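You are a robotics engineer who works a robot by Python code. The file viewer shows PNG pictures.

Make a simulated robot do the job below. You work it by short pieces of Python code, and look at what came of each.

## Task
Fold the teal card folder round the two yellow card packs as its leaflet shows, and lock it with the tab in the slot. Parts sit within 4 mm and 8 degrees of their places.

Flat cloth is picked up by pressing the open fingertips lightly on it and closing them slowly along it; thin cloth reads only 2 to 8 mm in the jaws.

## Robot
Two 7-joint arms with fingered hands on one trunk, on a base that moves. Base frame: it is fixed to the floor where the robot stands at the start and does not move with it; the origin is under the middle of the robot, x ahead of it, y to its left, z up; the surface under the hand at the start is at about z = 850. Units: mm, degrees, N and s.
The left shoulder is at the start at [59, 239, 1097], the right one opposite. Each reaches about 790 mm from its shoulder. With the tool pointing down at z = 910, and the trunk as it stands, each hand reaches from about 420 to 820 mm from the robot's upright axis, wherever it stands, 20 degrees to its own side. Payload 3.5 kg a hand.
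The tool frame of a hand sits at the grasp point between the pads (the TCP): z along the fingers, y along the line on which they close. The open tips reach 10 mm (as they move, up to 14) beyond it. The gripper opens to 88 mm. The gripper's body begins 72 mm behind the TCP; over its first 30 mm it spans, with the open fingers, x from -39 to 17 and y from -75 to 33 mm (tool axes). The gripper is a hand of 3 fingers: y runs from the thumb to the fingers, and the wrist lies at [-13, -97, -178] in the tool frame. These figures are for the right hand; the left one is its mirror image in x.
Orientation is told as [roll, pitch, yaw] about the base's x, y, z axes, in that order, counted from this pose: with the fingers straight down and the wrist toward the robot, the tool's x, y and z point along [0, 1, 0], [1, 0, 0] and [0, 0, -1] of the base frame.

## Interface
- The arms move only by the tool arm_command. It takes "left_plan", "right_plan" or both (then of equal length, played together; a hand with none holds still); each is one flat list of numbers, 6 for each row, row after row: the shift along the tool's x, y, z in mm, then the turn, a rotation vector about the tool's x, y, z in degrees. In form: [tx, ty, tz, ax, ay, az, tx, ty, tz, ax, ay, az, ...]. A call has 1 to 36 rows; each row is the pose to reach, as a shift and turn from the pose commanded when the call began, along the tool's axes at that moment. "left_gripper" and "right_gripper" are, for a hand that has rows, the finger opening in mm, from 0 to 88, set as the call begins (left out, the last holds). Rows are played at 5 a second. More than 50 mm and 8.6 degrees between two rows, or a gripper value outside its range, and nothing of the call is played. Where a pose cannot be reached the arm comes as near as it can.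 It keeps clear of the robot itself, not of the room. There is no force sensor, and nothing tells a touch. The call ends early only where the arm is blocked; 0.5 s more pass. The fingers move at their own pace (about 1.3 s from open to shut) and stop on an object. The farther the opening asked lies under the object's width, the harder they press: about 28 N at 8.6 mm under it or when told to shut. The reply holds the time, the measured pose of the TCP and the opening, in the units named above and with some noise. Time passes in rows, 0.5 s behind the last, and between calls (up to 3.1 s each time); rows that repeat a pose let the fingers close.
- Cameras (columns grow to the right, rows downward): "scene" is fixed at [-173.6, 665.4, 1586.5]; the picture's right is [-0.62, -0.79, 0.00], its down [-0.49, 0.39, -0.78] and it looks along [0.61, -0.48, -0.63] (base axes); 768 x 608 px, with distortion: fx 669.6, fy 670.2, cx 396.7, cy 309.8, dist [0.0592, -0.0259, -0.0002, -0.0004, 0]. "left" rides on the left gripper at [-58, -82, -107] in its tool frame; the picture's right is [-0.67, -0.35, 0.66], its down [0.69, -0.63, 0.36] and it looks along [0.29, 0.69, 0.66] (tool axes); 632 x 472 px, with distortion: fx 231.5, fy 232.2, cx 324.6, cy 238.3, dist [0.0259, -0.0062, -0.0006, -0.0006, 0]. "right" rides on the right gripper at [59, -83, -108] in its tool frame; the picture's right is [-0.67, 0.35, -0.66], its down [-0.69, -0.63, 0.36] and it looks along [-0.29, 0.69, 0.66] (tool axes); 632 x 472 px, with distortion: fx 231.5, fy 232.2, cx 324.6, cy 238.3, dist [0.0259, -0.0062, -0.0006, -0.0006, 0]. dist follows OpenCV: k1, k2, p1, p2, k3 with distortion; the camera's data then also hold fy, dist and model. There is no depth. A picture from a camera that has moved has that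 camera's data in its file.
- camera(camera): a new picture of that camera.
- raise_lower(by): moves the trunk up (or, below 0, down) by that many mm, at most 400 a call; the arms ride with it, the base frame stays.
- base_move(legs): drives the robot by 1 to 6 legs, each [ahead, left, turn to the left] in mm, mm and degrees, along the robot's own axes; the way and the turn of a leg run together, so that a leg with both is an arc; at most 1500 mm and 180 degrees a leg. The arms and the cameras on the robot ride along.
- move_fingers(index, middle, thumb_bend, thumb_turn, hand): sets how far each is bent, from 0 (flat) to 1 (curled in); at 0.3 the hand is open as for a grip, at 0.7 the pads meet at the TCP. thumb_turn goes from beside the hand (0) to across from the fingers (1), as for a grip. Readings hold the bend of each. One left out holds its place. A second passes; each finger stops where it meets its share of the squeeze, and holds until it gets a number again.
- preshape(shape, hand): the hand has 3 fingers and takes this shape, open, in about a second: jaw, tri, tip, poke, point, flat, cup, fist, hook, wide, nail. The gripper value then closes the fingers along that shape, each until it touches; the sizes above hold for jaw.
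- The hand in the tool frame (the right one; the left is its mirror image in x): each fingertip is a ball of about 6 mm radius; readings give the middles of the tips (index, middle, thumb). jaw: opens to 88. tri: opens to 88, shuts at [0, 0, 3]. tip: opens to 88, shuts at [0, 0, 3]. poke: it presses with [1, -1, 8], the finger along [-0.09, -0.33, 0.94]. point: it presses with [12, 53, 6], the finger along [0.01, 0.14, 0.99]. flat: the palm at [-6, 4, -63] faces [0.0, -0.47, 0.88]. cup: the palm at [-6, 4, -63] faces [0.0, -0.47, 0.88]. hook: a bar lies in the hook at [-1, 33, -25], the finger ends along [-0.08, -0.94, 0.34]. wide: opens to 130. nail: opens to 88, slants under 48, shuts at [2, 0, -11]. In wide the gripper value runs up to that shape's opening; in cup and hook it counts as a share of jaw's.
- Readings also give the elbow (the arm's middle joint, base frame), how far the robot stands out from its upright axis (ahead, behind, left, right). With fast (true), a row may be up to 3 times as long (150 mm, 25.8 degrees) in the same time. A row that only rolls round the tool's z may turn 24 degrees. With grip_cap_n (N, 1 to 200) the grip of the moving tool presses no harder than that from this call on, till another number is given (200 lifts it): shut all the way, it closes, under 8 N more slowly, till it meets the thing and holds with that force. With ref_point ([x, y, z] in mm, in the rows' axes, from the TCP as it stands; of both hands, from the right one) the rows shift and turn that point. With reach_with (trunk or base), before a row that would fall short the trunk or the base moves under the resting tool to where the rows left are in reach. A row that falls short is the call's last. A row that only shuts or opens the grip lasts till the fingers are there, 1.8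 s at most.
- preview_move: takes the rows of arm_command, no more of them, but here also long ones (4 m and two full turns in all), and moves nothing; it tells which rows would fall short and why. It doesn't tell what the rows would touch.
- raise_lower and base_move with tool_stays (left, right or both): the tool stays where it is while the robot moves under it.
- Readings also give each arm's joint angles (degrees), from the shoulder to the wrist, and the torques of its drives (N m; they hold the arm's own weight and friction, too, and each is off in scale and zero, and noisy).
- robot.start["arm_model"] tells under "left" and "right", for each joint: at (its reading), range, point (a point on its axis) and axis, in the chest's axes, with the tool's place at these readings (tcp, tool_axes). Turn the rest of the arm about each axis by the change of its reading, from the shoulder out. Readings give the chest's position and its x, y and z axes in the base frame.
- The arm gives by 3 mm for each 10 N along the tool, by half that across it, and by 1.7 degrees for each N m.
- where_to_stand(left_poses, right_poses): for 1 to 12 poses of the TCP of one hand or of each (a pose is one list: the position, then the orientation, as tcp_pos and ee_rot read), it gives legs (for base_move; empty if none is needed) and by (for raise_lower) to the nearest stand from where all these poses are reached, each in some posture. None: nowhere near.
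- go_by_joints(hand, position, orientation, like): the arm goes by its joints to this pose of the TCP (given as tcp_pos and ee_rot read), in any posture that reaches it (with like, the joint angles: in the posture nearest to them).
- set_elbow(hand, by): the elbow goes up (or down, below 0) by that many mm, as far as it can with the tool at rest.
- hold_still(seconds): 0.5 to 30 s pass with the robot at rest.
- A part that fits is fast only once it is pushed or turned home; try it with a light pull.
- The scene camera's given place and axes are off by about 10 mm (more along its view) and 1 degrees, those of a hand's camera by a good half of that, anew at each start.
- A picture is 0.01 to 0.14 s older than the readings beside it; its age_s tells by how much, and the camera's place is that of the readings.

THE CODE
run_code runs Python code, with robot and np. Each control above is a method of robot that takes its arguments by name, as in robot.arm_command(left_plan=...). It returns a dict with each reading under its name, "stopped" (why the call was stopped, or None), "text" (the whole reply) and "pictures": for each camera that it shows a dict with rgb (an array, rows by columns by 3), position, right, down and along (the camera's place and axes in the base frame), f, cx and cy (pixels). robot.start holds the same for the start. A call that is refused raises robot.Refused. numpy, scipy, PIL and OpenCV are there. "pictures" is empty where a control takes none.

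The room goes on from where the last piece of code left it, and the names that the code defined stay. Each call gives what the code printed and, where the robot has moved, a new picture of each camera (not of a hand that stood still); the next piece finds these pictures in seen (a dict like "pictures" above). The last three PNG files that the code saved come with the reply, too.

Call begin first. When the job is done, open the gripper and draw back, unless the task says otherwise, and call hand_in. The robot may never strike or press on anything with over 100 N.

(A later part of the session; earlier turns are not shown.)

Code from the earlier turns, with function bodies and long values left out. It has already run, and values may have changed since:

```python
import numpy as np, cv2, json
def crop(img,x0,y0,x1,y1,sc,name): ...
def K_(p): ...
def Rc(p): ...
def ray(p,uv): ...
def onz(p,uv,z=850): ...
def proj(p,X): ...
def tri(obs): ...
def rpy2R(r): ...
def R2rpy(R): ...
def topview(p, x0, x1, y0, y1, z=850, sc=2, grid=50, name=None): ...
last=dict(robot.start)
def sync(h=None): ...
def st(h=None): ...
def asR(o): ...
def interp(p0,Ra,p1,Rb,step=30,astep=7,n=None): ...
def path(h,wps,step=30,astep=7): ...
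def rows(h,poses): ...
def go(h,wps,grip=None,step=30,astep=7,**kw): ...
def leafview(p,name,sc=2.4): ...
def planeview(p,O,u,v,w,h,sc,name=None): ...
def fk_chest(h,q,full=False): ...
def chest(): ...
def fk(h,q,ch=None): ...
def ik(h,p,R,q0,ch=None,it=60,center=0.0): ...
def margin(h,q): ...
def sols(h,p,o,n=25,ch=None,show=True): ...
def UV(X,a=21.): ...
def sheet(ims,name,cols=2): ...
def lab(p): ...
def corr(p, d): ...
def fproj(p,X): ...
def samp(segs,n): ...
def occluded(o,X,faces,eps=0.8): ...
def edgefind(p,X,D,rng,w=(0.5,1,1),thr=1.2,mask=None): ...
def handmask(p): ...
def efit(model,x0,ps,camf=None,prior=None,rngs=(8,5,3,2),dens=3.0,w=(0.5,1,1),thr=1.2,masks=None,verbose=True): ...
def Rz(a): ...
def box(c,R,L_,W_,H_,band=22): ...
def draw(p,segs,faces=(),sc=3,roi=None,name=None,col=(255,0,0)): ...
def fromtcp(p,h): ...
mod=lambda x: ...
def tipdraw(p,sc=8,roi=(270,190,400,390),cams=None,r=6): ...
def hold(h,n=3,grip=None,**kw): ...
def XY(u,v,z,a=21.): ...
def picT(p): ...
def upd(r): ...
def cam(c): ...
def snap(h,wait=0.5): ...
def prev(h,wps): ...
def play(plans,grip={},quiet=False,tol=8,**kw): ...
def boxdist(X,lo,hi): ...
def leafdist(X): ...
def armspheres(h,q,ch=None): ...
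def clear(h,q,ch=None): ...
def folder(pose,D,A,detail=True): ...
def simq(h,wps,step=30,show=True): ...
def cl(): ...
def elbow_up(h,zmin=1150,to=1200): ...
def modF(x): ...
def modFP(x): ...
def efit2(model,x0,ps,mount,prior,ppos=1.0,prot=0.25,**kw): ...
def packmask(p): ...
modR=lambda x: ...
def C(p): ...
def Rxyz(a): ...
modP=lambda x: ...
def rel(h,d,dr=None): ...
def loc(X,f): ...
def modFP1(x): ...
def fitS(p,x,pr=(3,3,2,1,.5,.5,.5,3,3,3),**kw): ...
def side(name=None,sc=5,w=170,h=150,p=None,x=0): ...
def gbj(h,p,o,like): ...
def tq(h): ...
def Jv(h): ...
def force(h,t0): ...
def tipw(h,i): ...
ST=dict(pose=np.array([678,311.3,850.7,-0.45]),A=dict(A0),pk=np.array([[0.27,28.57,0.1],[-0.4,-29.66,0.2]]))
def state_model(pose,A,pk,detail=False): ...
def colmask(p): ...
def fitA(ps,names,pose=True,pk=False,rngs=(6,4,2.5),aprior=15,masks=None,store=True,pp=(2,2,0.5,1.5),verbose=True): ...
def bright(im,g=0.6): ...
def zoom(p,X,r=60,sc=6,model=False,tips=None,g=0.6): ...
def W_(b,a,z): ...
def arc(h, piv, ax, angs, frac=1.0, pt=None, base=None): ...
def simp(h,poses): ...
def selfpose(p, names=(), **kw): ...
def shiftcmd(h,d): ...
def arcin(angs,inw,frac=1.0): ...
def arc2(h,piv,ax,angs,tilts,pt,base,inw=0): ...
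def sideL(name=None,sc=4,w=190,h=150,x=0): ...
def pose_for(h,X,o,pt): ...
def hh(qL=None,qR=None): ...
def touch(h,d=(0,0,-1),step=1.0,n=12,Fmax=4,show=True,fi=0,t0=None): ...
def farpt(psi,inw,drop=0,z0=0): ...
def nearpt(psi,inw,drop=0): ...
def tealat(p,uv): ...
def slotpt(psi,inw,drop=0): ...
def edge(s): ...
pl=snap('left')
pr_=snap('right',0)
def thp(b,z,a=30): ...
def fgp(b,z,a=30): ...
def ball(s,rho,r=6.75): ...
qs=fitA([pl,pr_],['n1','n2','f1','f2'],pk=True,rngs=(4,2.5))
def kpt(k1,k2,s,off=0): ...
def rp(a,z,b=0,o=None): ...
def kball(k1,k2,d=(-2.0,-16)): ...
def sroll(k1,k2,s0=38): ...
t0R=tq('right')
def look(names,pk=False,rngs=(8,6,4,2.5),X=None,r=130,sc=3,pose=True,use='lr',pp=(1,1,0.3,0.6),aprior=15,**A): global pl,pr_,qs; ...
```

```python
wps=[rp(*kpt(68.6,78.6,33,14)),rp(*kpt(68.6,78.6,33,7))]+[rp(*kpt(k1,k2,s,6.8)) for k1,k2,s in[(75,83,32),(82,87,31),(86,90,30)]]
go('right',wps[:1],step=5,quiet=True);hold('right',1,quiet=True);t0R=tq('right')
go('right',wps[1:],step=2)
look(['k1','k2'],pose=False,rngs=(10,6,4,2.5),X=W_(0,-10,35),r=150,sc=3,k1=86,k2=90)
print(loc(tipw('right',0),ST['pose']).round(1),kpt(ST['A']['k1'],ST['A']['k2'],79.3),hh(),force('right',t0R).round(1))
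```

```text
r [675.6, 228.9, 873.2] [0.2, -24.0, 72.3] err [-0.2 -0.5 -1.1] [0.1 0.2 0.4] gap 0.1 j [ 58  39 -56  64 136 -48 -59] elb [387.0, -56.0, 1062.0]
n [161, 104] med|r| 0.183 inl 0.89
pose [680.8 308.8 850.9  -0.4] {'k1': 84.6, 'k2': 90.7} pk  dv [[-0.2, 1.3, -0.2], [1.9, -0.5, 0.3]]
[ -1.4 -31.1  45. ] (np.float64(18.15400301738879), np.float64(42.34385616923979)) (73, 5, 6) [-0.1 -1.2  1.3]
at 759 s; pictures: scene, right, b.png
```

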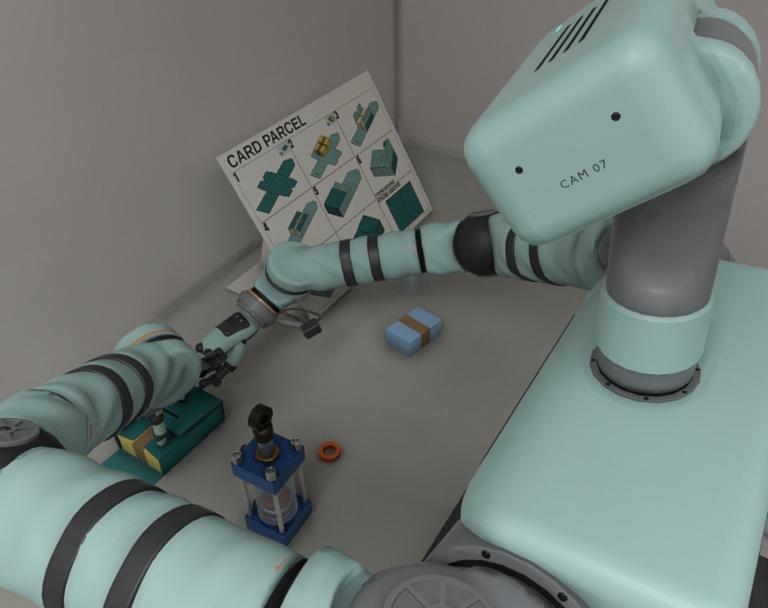

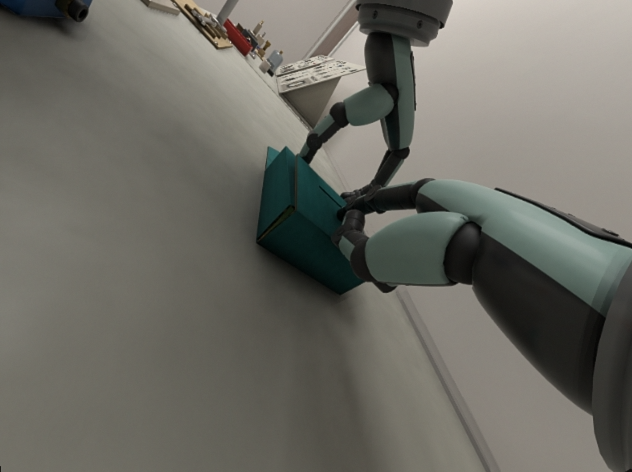

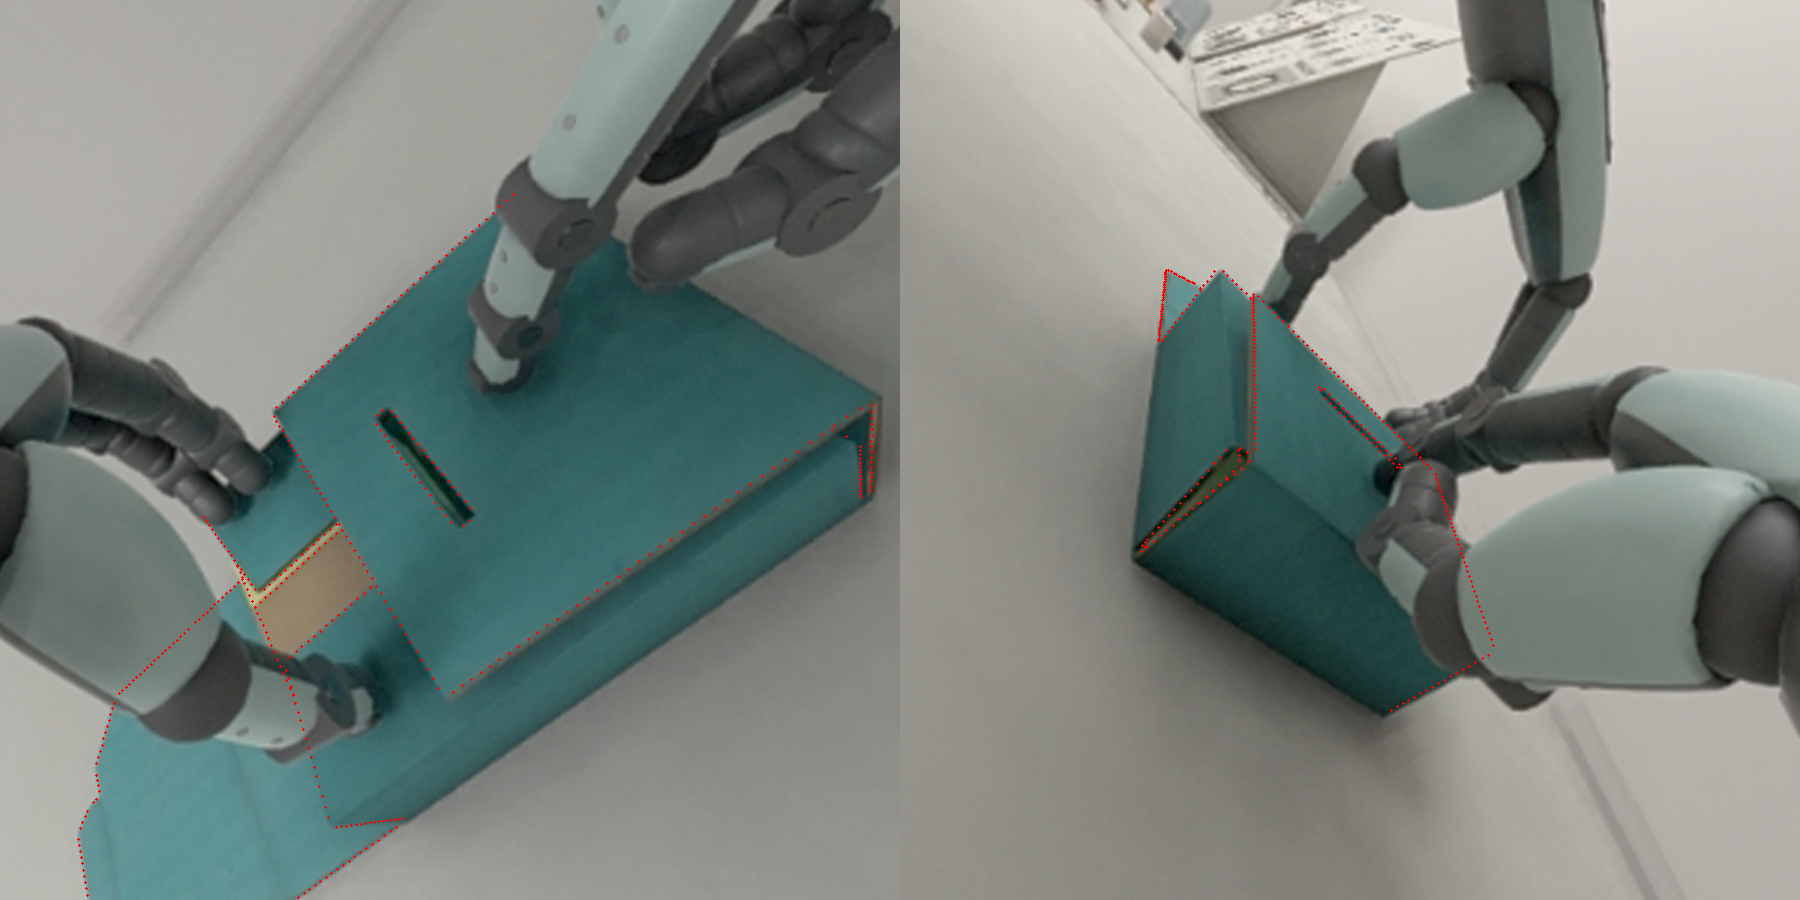

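```python
go('right',[rp(-29.5,42),rp(-27.5,41.3)],step=1)
look(['k1','k2'],pose=False,rngs=(6,4,2.5),X=W_(0,-10,35),r=150,sc=3,k1=88,k2=93)
print(loc(tipw('right',0),ST['pose']).round(1),kpt(ST['A']['k1'],ST['A']['k2'],79.3),hh(),force('right',t0R).round(1))
go('left',[rel('left',[0,1,6])],step=1.5,quiet=True)
go('left',[rel('left',[0,6,20])],step=5)
look(['k1','k2','n1','n2','f1','f2'],pose=False,rngs=(6,4,2.5),X=W_(0,-10,35),r=150,sc=3,aprior=6)
print(loc(tipw('right',0),ST['pose']).round(1),kpt(ST['A']['k1'],ST['A']['k2'],79.3),hh(),force('right',t0R).round(1))
```

```text
r [676.5, 232.6, 871.0] [0.1, -24.0, 72.2] err [0.7 0.2 0.2] [0.  0.1 0.2] gap 80.6 j [ 58  38 -56  64 135 -48 -59] elb [387.0, -50.0, 1062.0]
n [162, 122] med|r| 0.237 inl 0.85
pose [680.8 308.8 850.9  -0.4] {'k1': 87.1, 'k2': 92.8} pk  dv [[-0.5, 1.8, 0.0], [0.5, 1.1, -3.2]]
[ -0.5 -26.9  42.1] (np.float64(19.983434635923565), np.float64(36.0326610408397)) (73, 6, 6) [-0.4 -2.   1.5]
l [681.2, 352.3, 917.3] [0.1, -0.1, -0.5] err [-0.1  1.1 -0.6] [ 0.1 -0.1  0.2] gap 52.3 j [  97   34 -101   83   75  -63  105] elb [447.0, 584.0, 1222.0]
n [178, 111] med|r| 0.152 inl 0.83
pose [680.8 308.8 850.9  -0.4] {'k1': 87.5, 'k2': 92.2, 'n1': 85.9, 'n2': 92.0, 'f1': 89.4, 'f2': 88.0} pk  dv [[-0.8, 0.1, -1.5], [0.5, 1.3, -0.3]]
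[ -0.2 -26.   42.1] (np.float64(20.25175399343191), np.float64(36.37388248815672)) (84, 6, 6) [-0.2 -1.2  1.7]
at 764 s; pictures: scene, right, left, b.png
```

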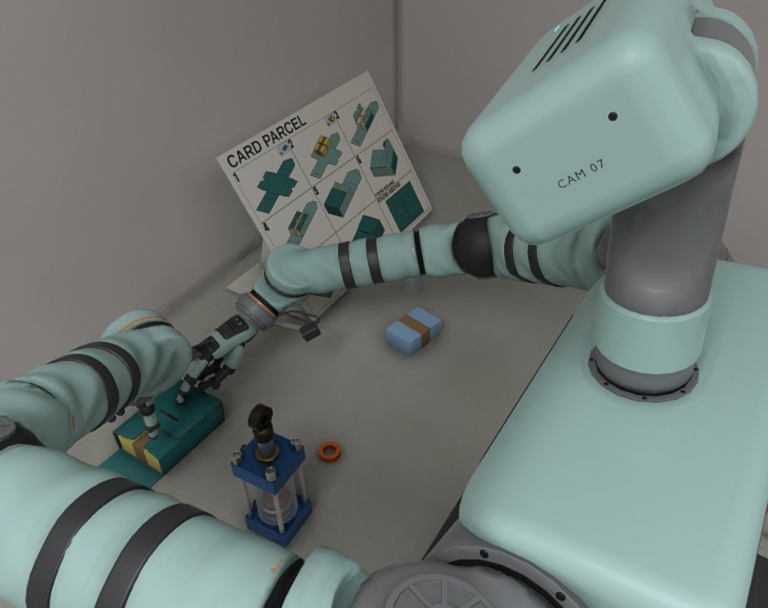

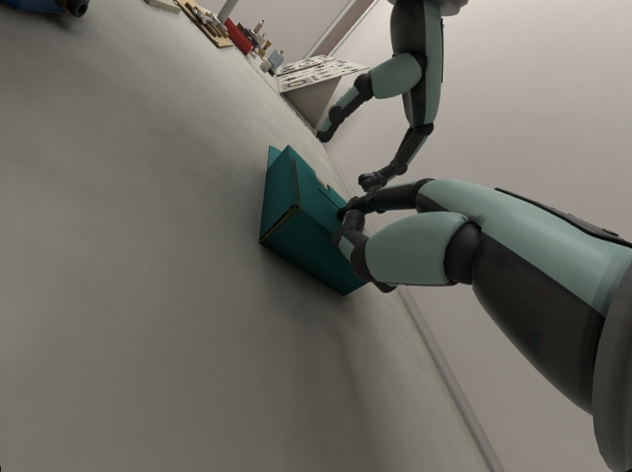

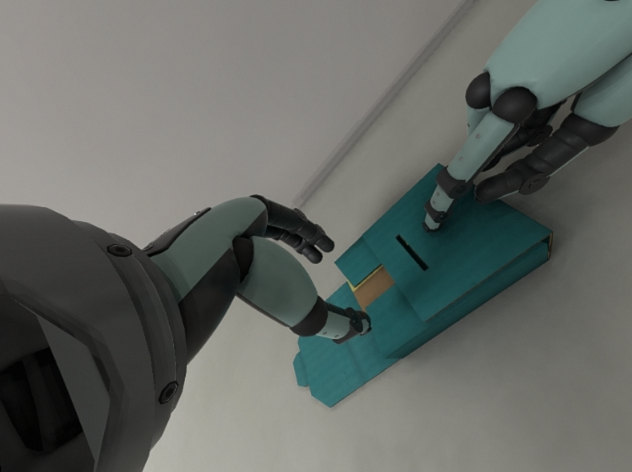

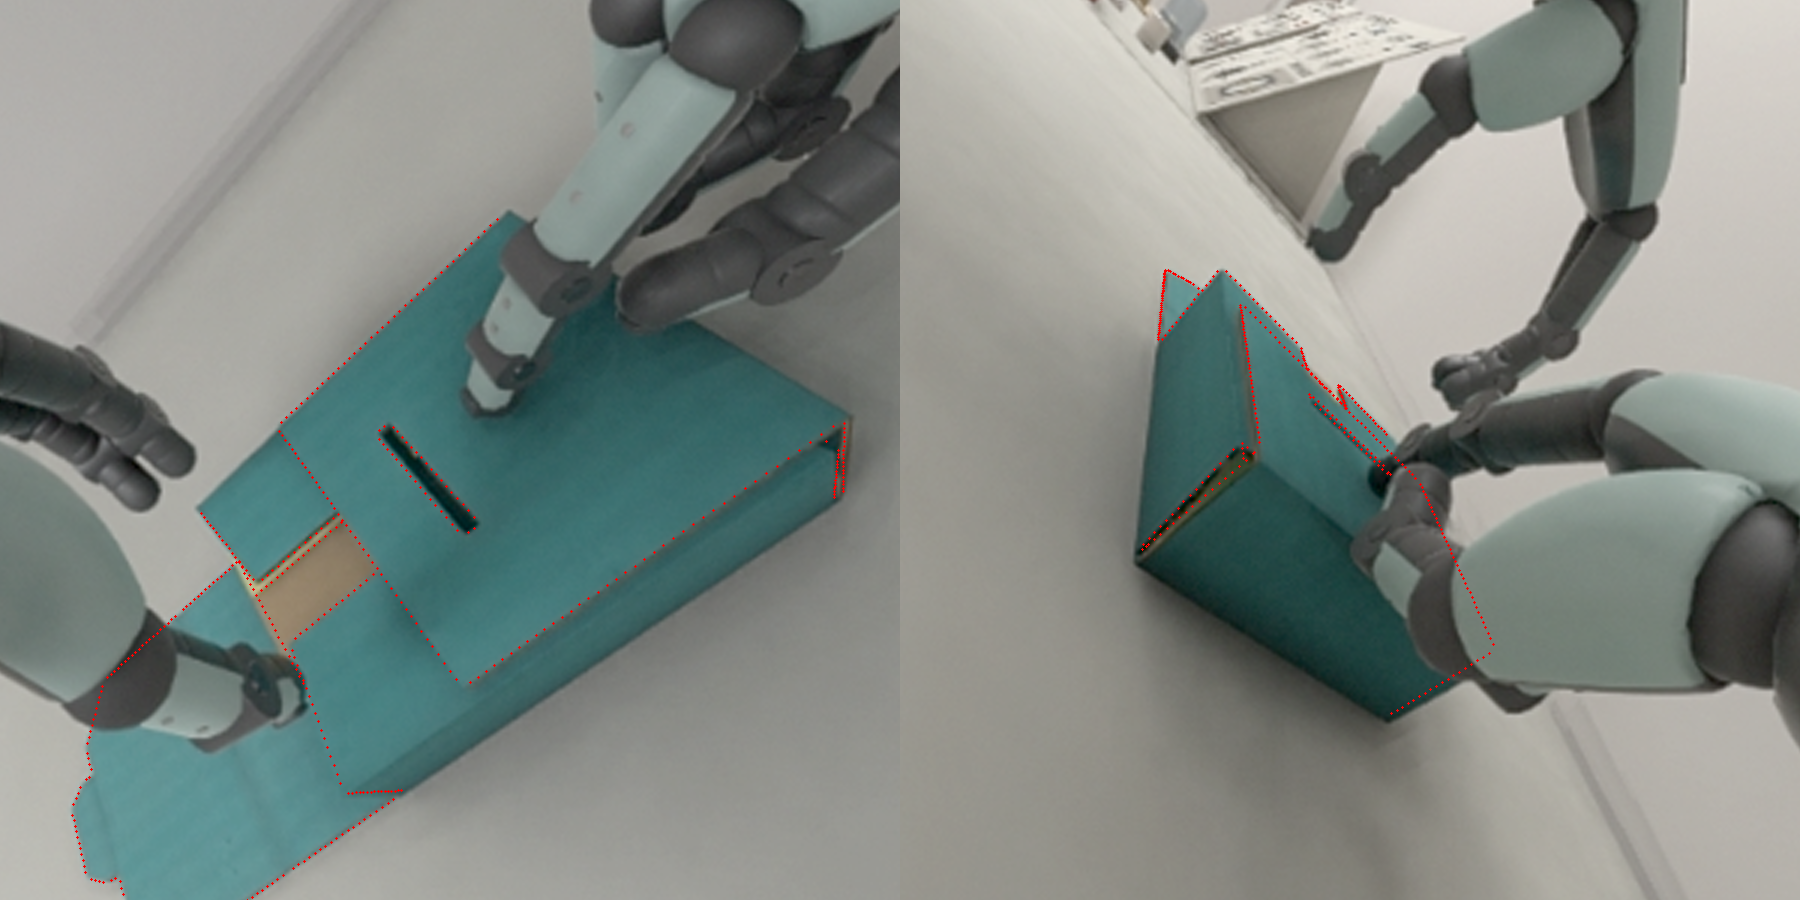

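```python
for z in (40.3,39.3,38.3,37.3,36.3,35.3,34.3,33.3):
    go('right',[rp(-26.3,z)],quiet=True);hold('right',1,quiet=True);F=force('right',t0R);print(z,F.round(1),loc(tipw('right',0),ST['pose']).round(1),last['right_fingertips'][0])
    if F[2]>7.5: break
zR=z
look(['k1','k2','n1','n2','f1','f2'],pose=False,rngs=(6,4,2.5),X=W_(0,-10,35),r=150,sc=3,aprior=6,k1=89.5,k2=92)
```

```text
40.3 [ 0.  -2.3  3.7] [ -0.4 -27.2  40.9] [11.6, 52.8, -0.7]
39.3 [-0.3 -2.2  4.2] [ -0.3 -25.9  40.4] [12.5, 53.4, 0.3]
38.3 [-0.2 -2.3  5.9] [ -1.1 -24.5  38.9] [12.5, 53.4, 0.3]
37.3 [-0.7 -2.8  6.9] [  0.4 -24.6  40.1] [10.9, 53.8, -0.6]
36.3 [ 0.4 -1.6  6.9] [ -0.5 -25.3  40.2] [12.3, 54.3, -1.8]
35.3 [-0.2 -3.1  9.4] [  0.9 -24.8  38.9] [11.0, 54.5, 0.2]
n [178, 112] med|r| 0.15 inl 0.82
pose [680.8 308.8 850.9  -0.4] {'k1': 88.7, 'k2': 91.4, 'n1': 86.6, 'n2': 92.9, 'f1': 90.1, 'f2': 87.1} pk  dv [[-0.8, 0.2, -1.5], [0.7, 1.0, -0.1]]
at 770 s; pictures: scene, right, b.png
```

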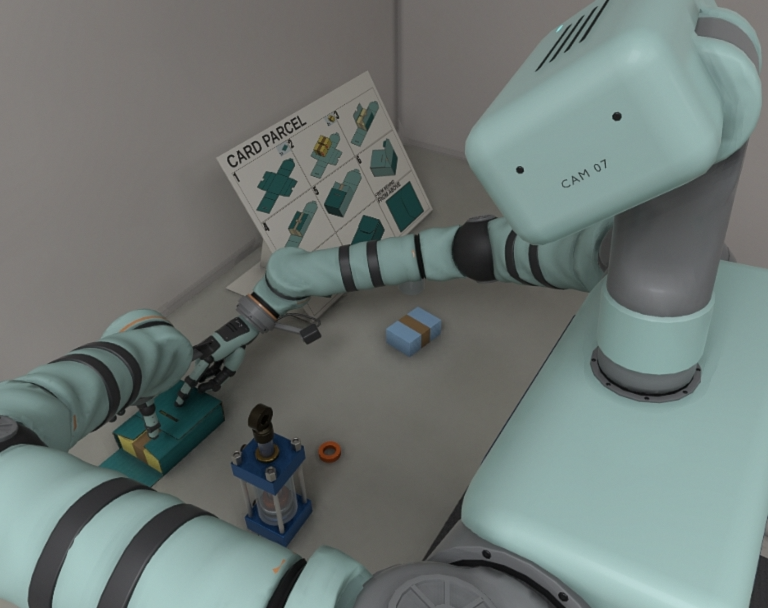

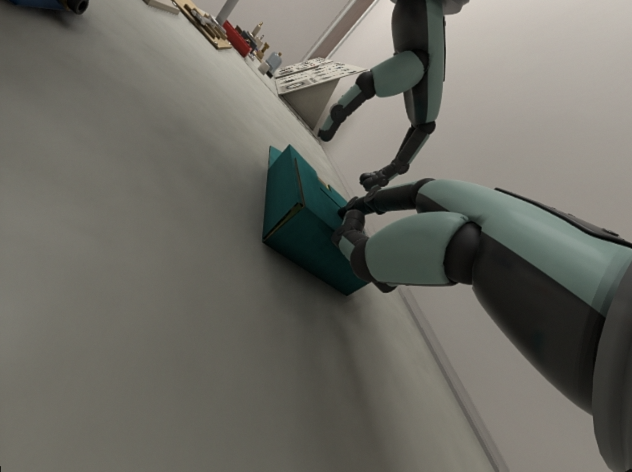

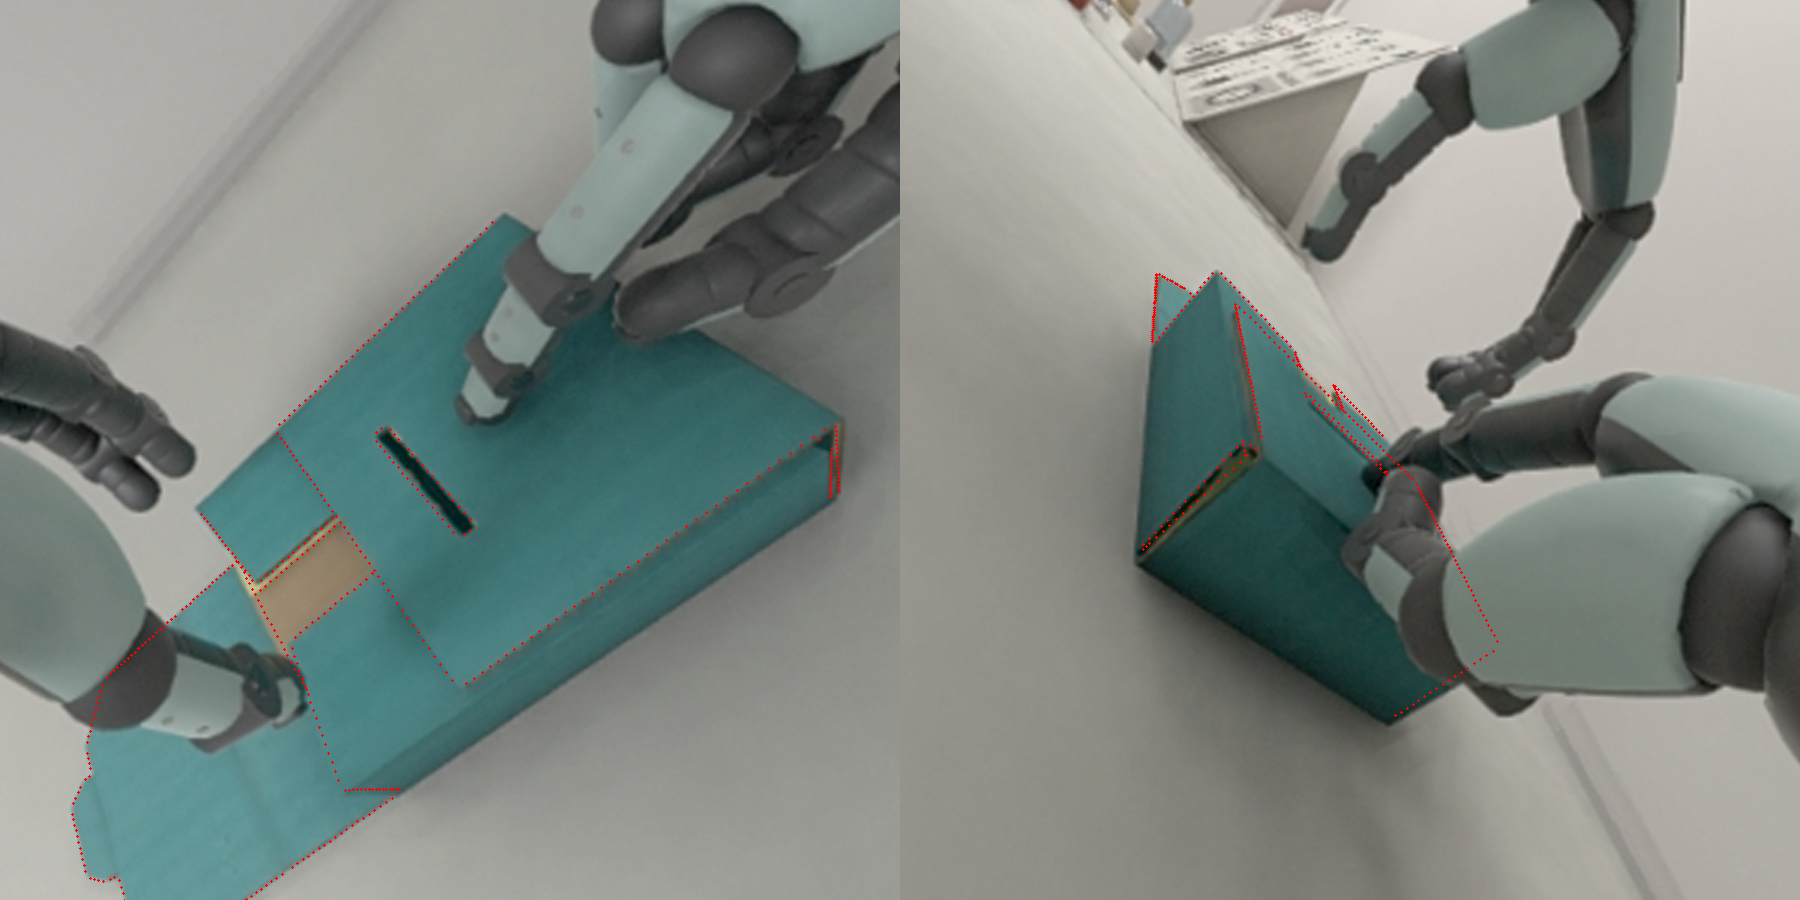

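```python
sync('left')
wps=[(W_(0,70,90),[0,0,-10]),(W_(0,110,90),[0,0,-50]),(W_(0,150,70),[0,-4,-90]),(W_(0,150,15),[0,-4,-90]),(W_(0,130,15),[0,-20,-90])]
q=np.array(last['left_joint angles'],float)
for p,R in path('left',wps,30,12):
    q,e,a=ik('left',p,R,q);print(loc(p,ST['pose']).round(),q.round(),round(e,1),clear('left',q),round(margin('left',q)),hh(qL=q)[0])
r=prev('left',wps)
```

```text
[-0. 57. 78.] [  96.   38. -101.   85.   74.  -59.   97.] 0.0 ('cyltop', 64) 46 99
[-0. 70. 90.] [  97.   41. -100.   87.   75.  -55.   89.] 0.0 ('cyltop', 76) 47 114
[-0. 80. 90.] [  95.   45. -100.   87.   77.  -47.   72.] 0.1 ('cyltop', 70) 47 119
[-0. 90. 90.] [ 94.  47. -99.  86.  84. -39.  52.] 0.2 ('cyltop', 73) 48 124
[ -0. 100.  90.] [ 92.  49. -97.  83.  97. -36.  27.] 0.0 ('cyltop', 88) 50 129
[ -0. 110.  90.] [ 88.  50. -91.  79. 112. -40.   3.] 0.0 ('cyl', 104) 52 135
[  0. 120.  85.] [ 82.  50. -84.  74. 123. -47. -18.] 0.0 ('rods', 120) 41 140
[  0. 130.  80.] [ 78.  48. -77.  68. 133. -56. -34.] 0.2 ('rods', 107) 31 147
[ -0. 140.  75.] [ 76.  45. -73.  60. 141. -67. -46.] 0.2 ('rods', 98) 23 154
[  0. 150.  70.] [ 76.  41. -70.  49. 148. -80. -56.] 0.1 ('rods', 90) 16 162
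[  0. 150.  42.] [ 74.  38. -70.  45. 148. -79. -60.] 0.0 ('rods', 73) 16 158
[  0. 150.  15.] [ 72.  35. -69.  40. 147. -79. -64.] 0.0 ('rods', 56) 17 157
[ -0. 140.  15.] [ 70.  33. -65.  35. 153. -82. -69.] 0.1 ('rods', 43) 11 152
[  0. 130.  15.] [ 68.  29. -60.  28. 160. -87. -74.] 0.2 ('rods', 30) 4 148
['every row is in reach']
at 770 s; pictures: scene
```

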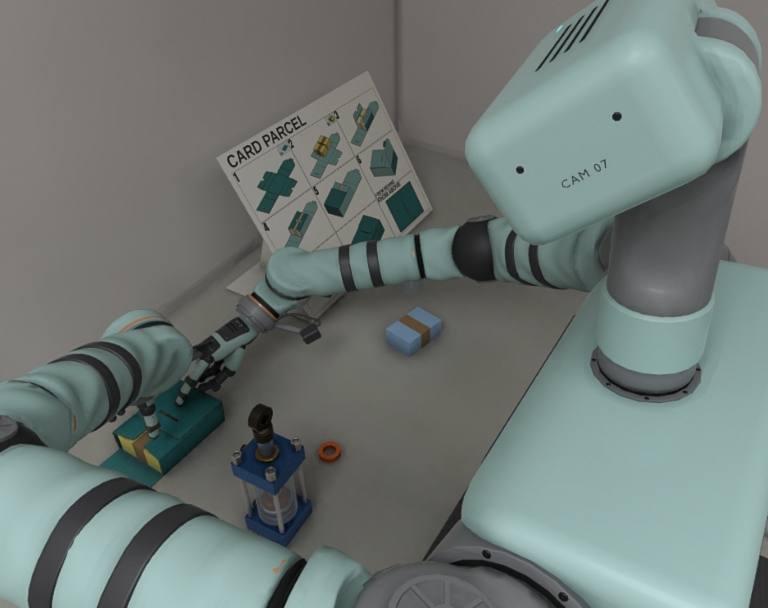

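```python
wps=[(W_(0,70,90),[0,0,-10]),(W_(0,110,90),[0,0,-50]),(W_(0,152,60),[0,0,-86])]
go('left',wps,step=25)
elbow_up('left',1140,1170)
upd(robot.preshape(shape='nail',hand='left'))
hold('left',8,grip=40,grip_cap_n=15)
print(last['left_fingertips'],last['left_bend']);cl()
im=sideL()
pl=snap('left')
x,tc,tips=selfpose(pl);print(x.round(1),tc.round(1),tips)
sheet([cv2.resize(im,(900,900)),zoom(pl,W_(0,140,10),r=150,sc=3,model=True)],'b.png',2)
```

```text
l [684.5, 462.0, 911.7] [-0.2, -0.3, -85.9] err [2.6 1.2 0.8] [-0.3  0.2  0.1] gap 52.3 j [ 75  42 -70  54 141 -76 -50] elb [422.0, 657.0, 1141.0]
l [684.4, 462.1, 911.8] [-0.1, -0.3, -85.9] err [2.5 1.3 0.9] [-0.3  0.1  0.1] gap 40.7 j [ 75  42 -70  54 141 -76 -50] elb [421.0, 660.0, 1146.0]
[[-1.1, 26.7, -10.9], [8.2, -3.2, -38.7], [0.6, -26.7, -11.6]] [0.6, 0.93, 0.39, 1.0]
clear {'left': ('rods', 89), 'right': ('leaf', 52)}
nail [0.6, 0.93, 0.39, 1.0] [[-1.1, 26.7, -10.9], [8.2, -3.2, -38.7], [0.6, -26.7, -11.6]]
[679.2 308.7 851.2  -1.1] [  0.6 153.5  60.5] [array([  2. , 126.9,  71.5]), array([  8.7, 157.6,  99.1]), array([ -1.2, 180.2,  72. ])]
at 778 s; pictures: scene, left, b.png
```

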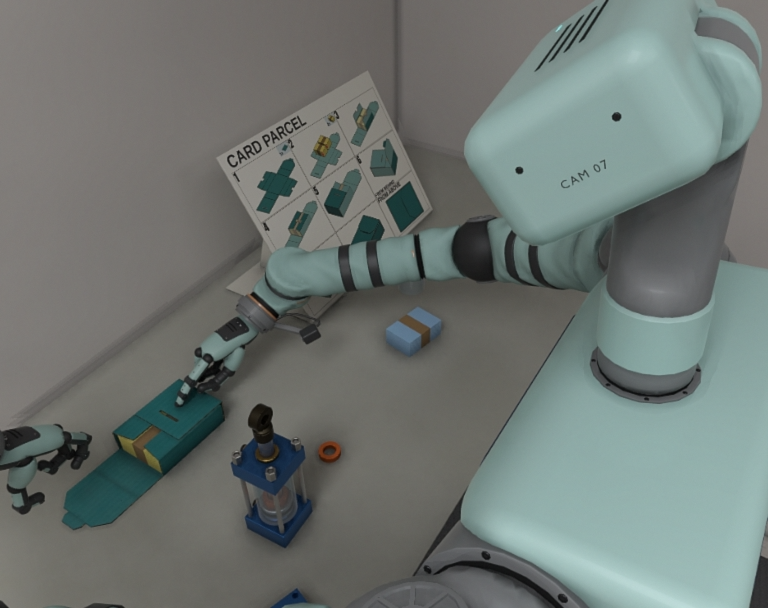

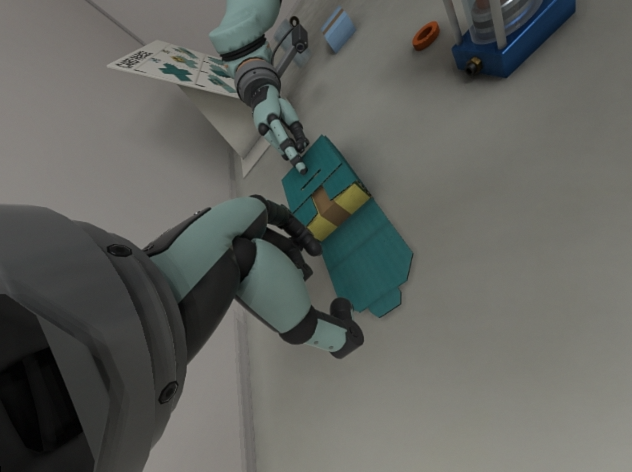

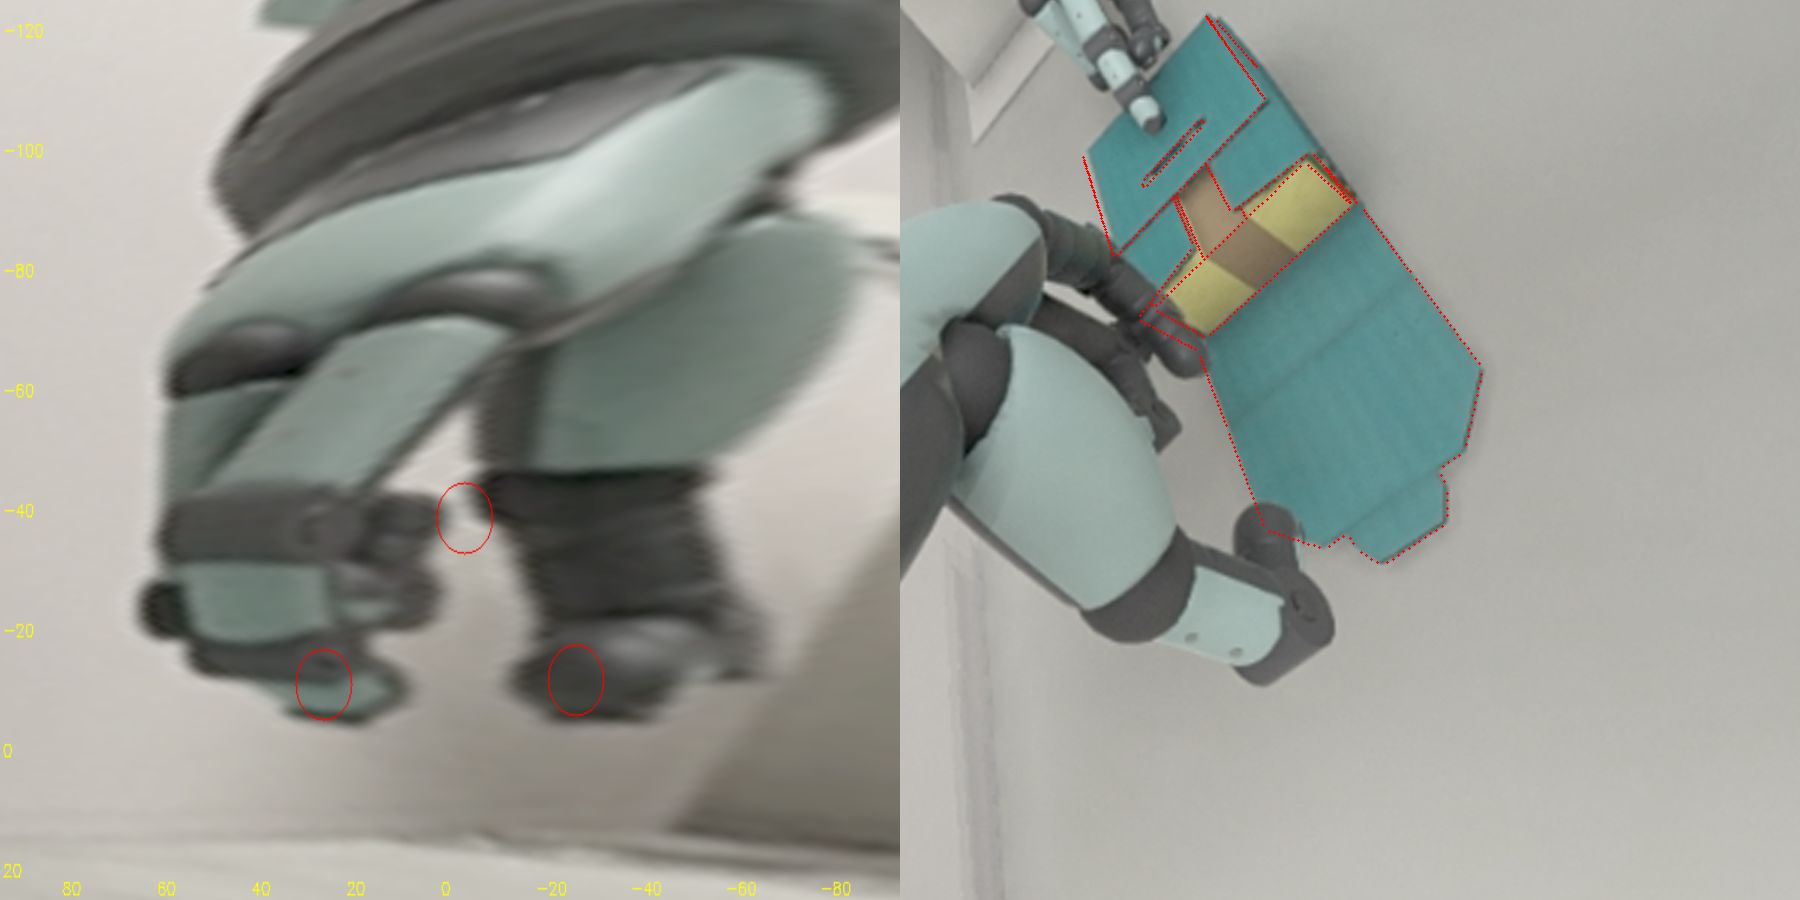

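```python
hold('left',5,grip=32,quiet=True)
T=np.array(last['left_fingertips']);print(T,last['left_bend'])
thN=T[2].copy();inN=T[0].copy()
sync('left')
def tn(a,z,pit,b=0,yaw=-88): return pose_for('left',W_(b,a,z),[0,pit,yaw],thN)
wps=[tn(181,40,-3),tn(181,14,-3)]
simq('left',wps)
go('left',wps,step=10)
pl=snap('left');x,tc,tips=selfpose(pl);print(x.round(1),tips,[loc(tipw('left',i),ST['pose']).round(1) for i in range(3)])
t0L=touch('left',(0,0,-1),1.0,12,2.0,fi=2)
pl=snap('left');x,tc,tips=selfpose(pl);print(x.round(1),tips);cl()
ps=cam('scene')
sheet([zoom(pl,W_(0,160,3),r=75,sc=6,model=True),zoom(ps,W_(0,160,3),r=75,sc=6)],'b.png',2)
```

```text
[[ -0.6  22.6 -11.4]
 [  8.2  -3.2 -38.7]
 [ -0.9 -22.1 -12.2]] [0.65, 0.93, 0.47, 1.0]
 sim left [ 70.  34. -67.  38. 143. -79. -63.] clear ('rods', 47) margin 20 err 0.1
l [683.5, 465.4, 853.7] [-0.2, -2.9, -87.8] err [-0.3 -1.7 -0.2] [0.1 0.2 0.2] gap 31.9 j [ 70  35 -66  42 141 -78 -60] elb [418.0, 638.0, 1101.0]
[680.  305.6 850.7  -1.3] [array([  0.3, 138.3,  16.1]), array([  7.6, 165.9,  42.1]), array([ -2.7, 182.9,  14.7])] [array([  2.1, 134.7,  15.4]), array([  9.8, 162.2,  41.4]), array([ -0.1, 179.3,  14. ])]
[ -0. 181.  12.] [ -0.1 180.4  12.2] [-0.9, -22.1, -12.2] [ 0.1 -0.3 -0.5]
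[ -0. 181.  11.] [  0.2 181.1  10.2] [-0.9, -22.1, -12.2] [-0.1  0.1 -0.2]
[ -0. 181.  10.] [ -0.8 181.    9.1] [-0.9, -22.1, -12.2] [ 0.3 -0.2 -0.2]
[ -0. 181.   9.] [ -1.1 181.1   8.1] [-0.9, -22.1, -12.2] [0.1 0.  0.2]
[ -0. 181.   8.] [ -0.1 179.8   6.2] [-0.9, -22.1, -12.2] [-0.2 -0.3 -0.5]
[ -0. 181.   7.] [ -1.9 179.7   7. ] [-0.9, -22.1, -12.2] [-0.  -0.3 -0. ]
[ -0. 181.   6.] [ -2.1 179.5   7.1] [-0.9, -22.1, -12.2] [-0.7 -0.7  3.2]
[678.7 305.1 850.4  -1.3] [array([ -0.3, 137.8,   8.4]), array([  7. , 165.5,  34.2]), array([ -3.2, 182.4,   6.8])]
clear {'left': ('rods', 41), 'right': ('leaf', 51)}
at 792 s; pictures: scene, right, left, b.png
```

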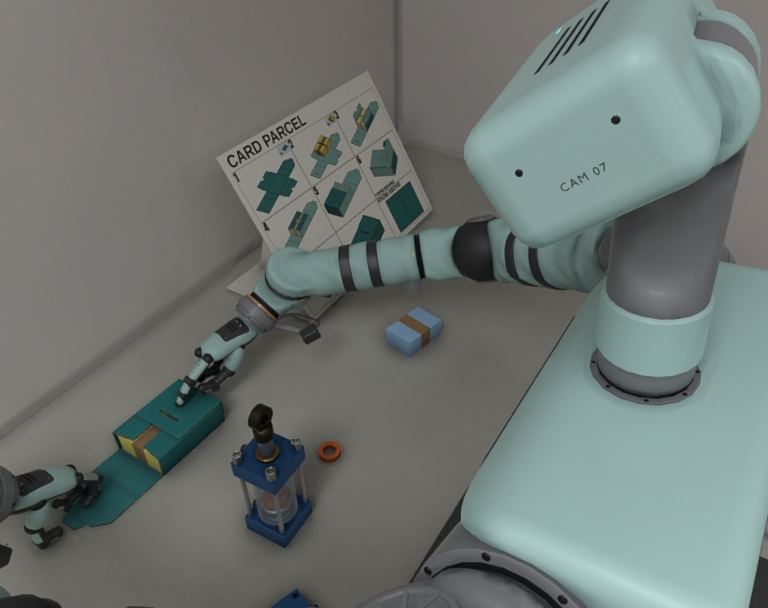

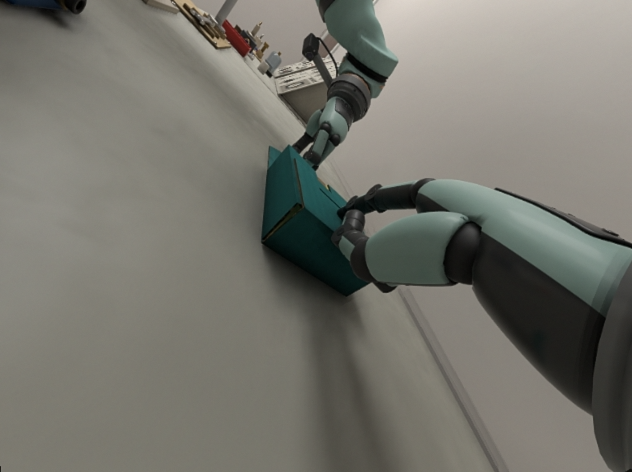

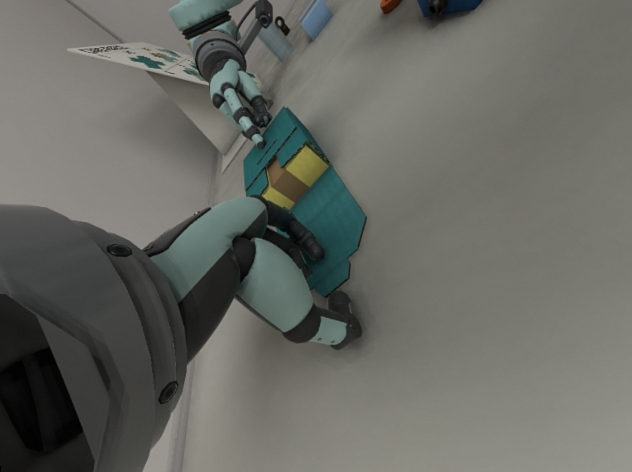

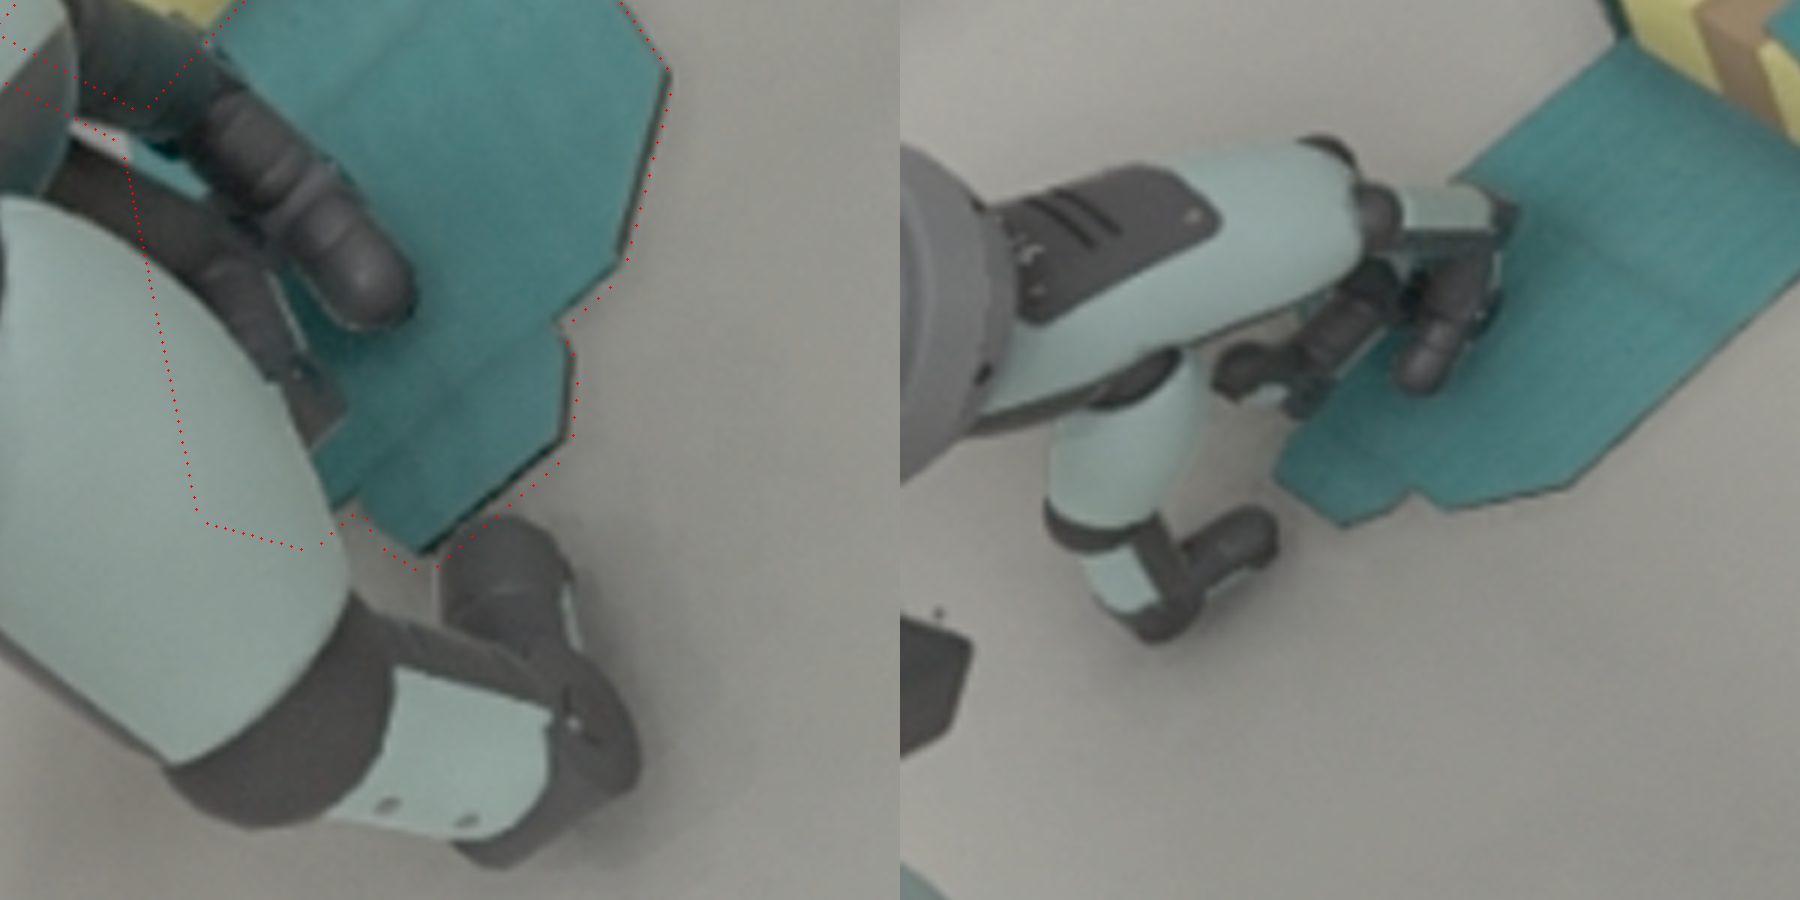

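```python
go('left',[tn(178,7.5,-4.5,b=2.5),tn(176,6.0,-4.5,b=2.5)],step=1.5,quiet=True);hold('left',1,quiet=True)
print(force('left',t0L).round(1))
ims=[]
def tabfit(names=('t1','t2','t3')):
    global pl
    pl=snap('left',0)
    x,tc,tips=selfpose(pl,names)
    return x,tips
for a in (174,173,172,171,170,169,168):
    go('left',[tn(a,6.0,-4.5,b=2.5)],quiet=True);hold('left',1,quiet=True);F=force('left',t0L)
    x,tips=tabfit()
    print(a,F.round(1),x.round(1),tips[2],tips[0],last['left_fingertips'][2])
    ims.append(zoom(pl,W_(0,160,3),r=50,sc=4))
    if F[1]>2.5: break
sheet(ims,'b.png',4)
```

```text
[ 0.1 -0.1  0.8]
174 [0.7 0.8 2.9] [679.4 305.5 847.6  -1.2  -2.    2.4  -3.3] [ -0.5 179.2   6. ] [  1.4 133.9   8.6] [-0.8, -23.0, -11.0]
173 [-0.5  0.4  3.4] [679.6 305.9 849.9  -1.4  -3.7   3.1   6.1] [ -1.  177.1   6. ] [  1.9 130.6   9.7] [-1.3, -23.2, -11.6]
172 [-0.  -0.2  1. ] [679.6 306.  849.9  -1.4  -4.2   4.    5.9] [ -0.7 176.8   6.1] [  1.9 131.8   9.6] [-1.3, -23.2, -11.6]
171 [0.7 1.1 2.4] [679.7 304.7 850.3  -1.4  -3.1   1.9   4.3] [  0.4 175.    6.3] [  1.7 130.6   9.8] [-0.1, -22.6, -11.6]
170 [0.5 4.  4.1] [679.6 305.  850.4  -1.4  -4.4   4.3  -1. ] [ -0.7 175.3   6.7] [  1.9 129.9   9.4] [-1.3, -23.5, -12.3]
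at 800 s; pictures: scene, left, b.png
```

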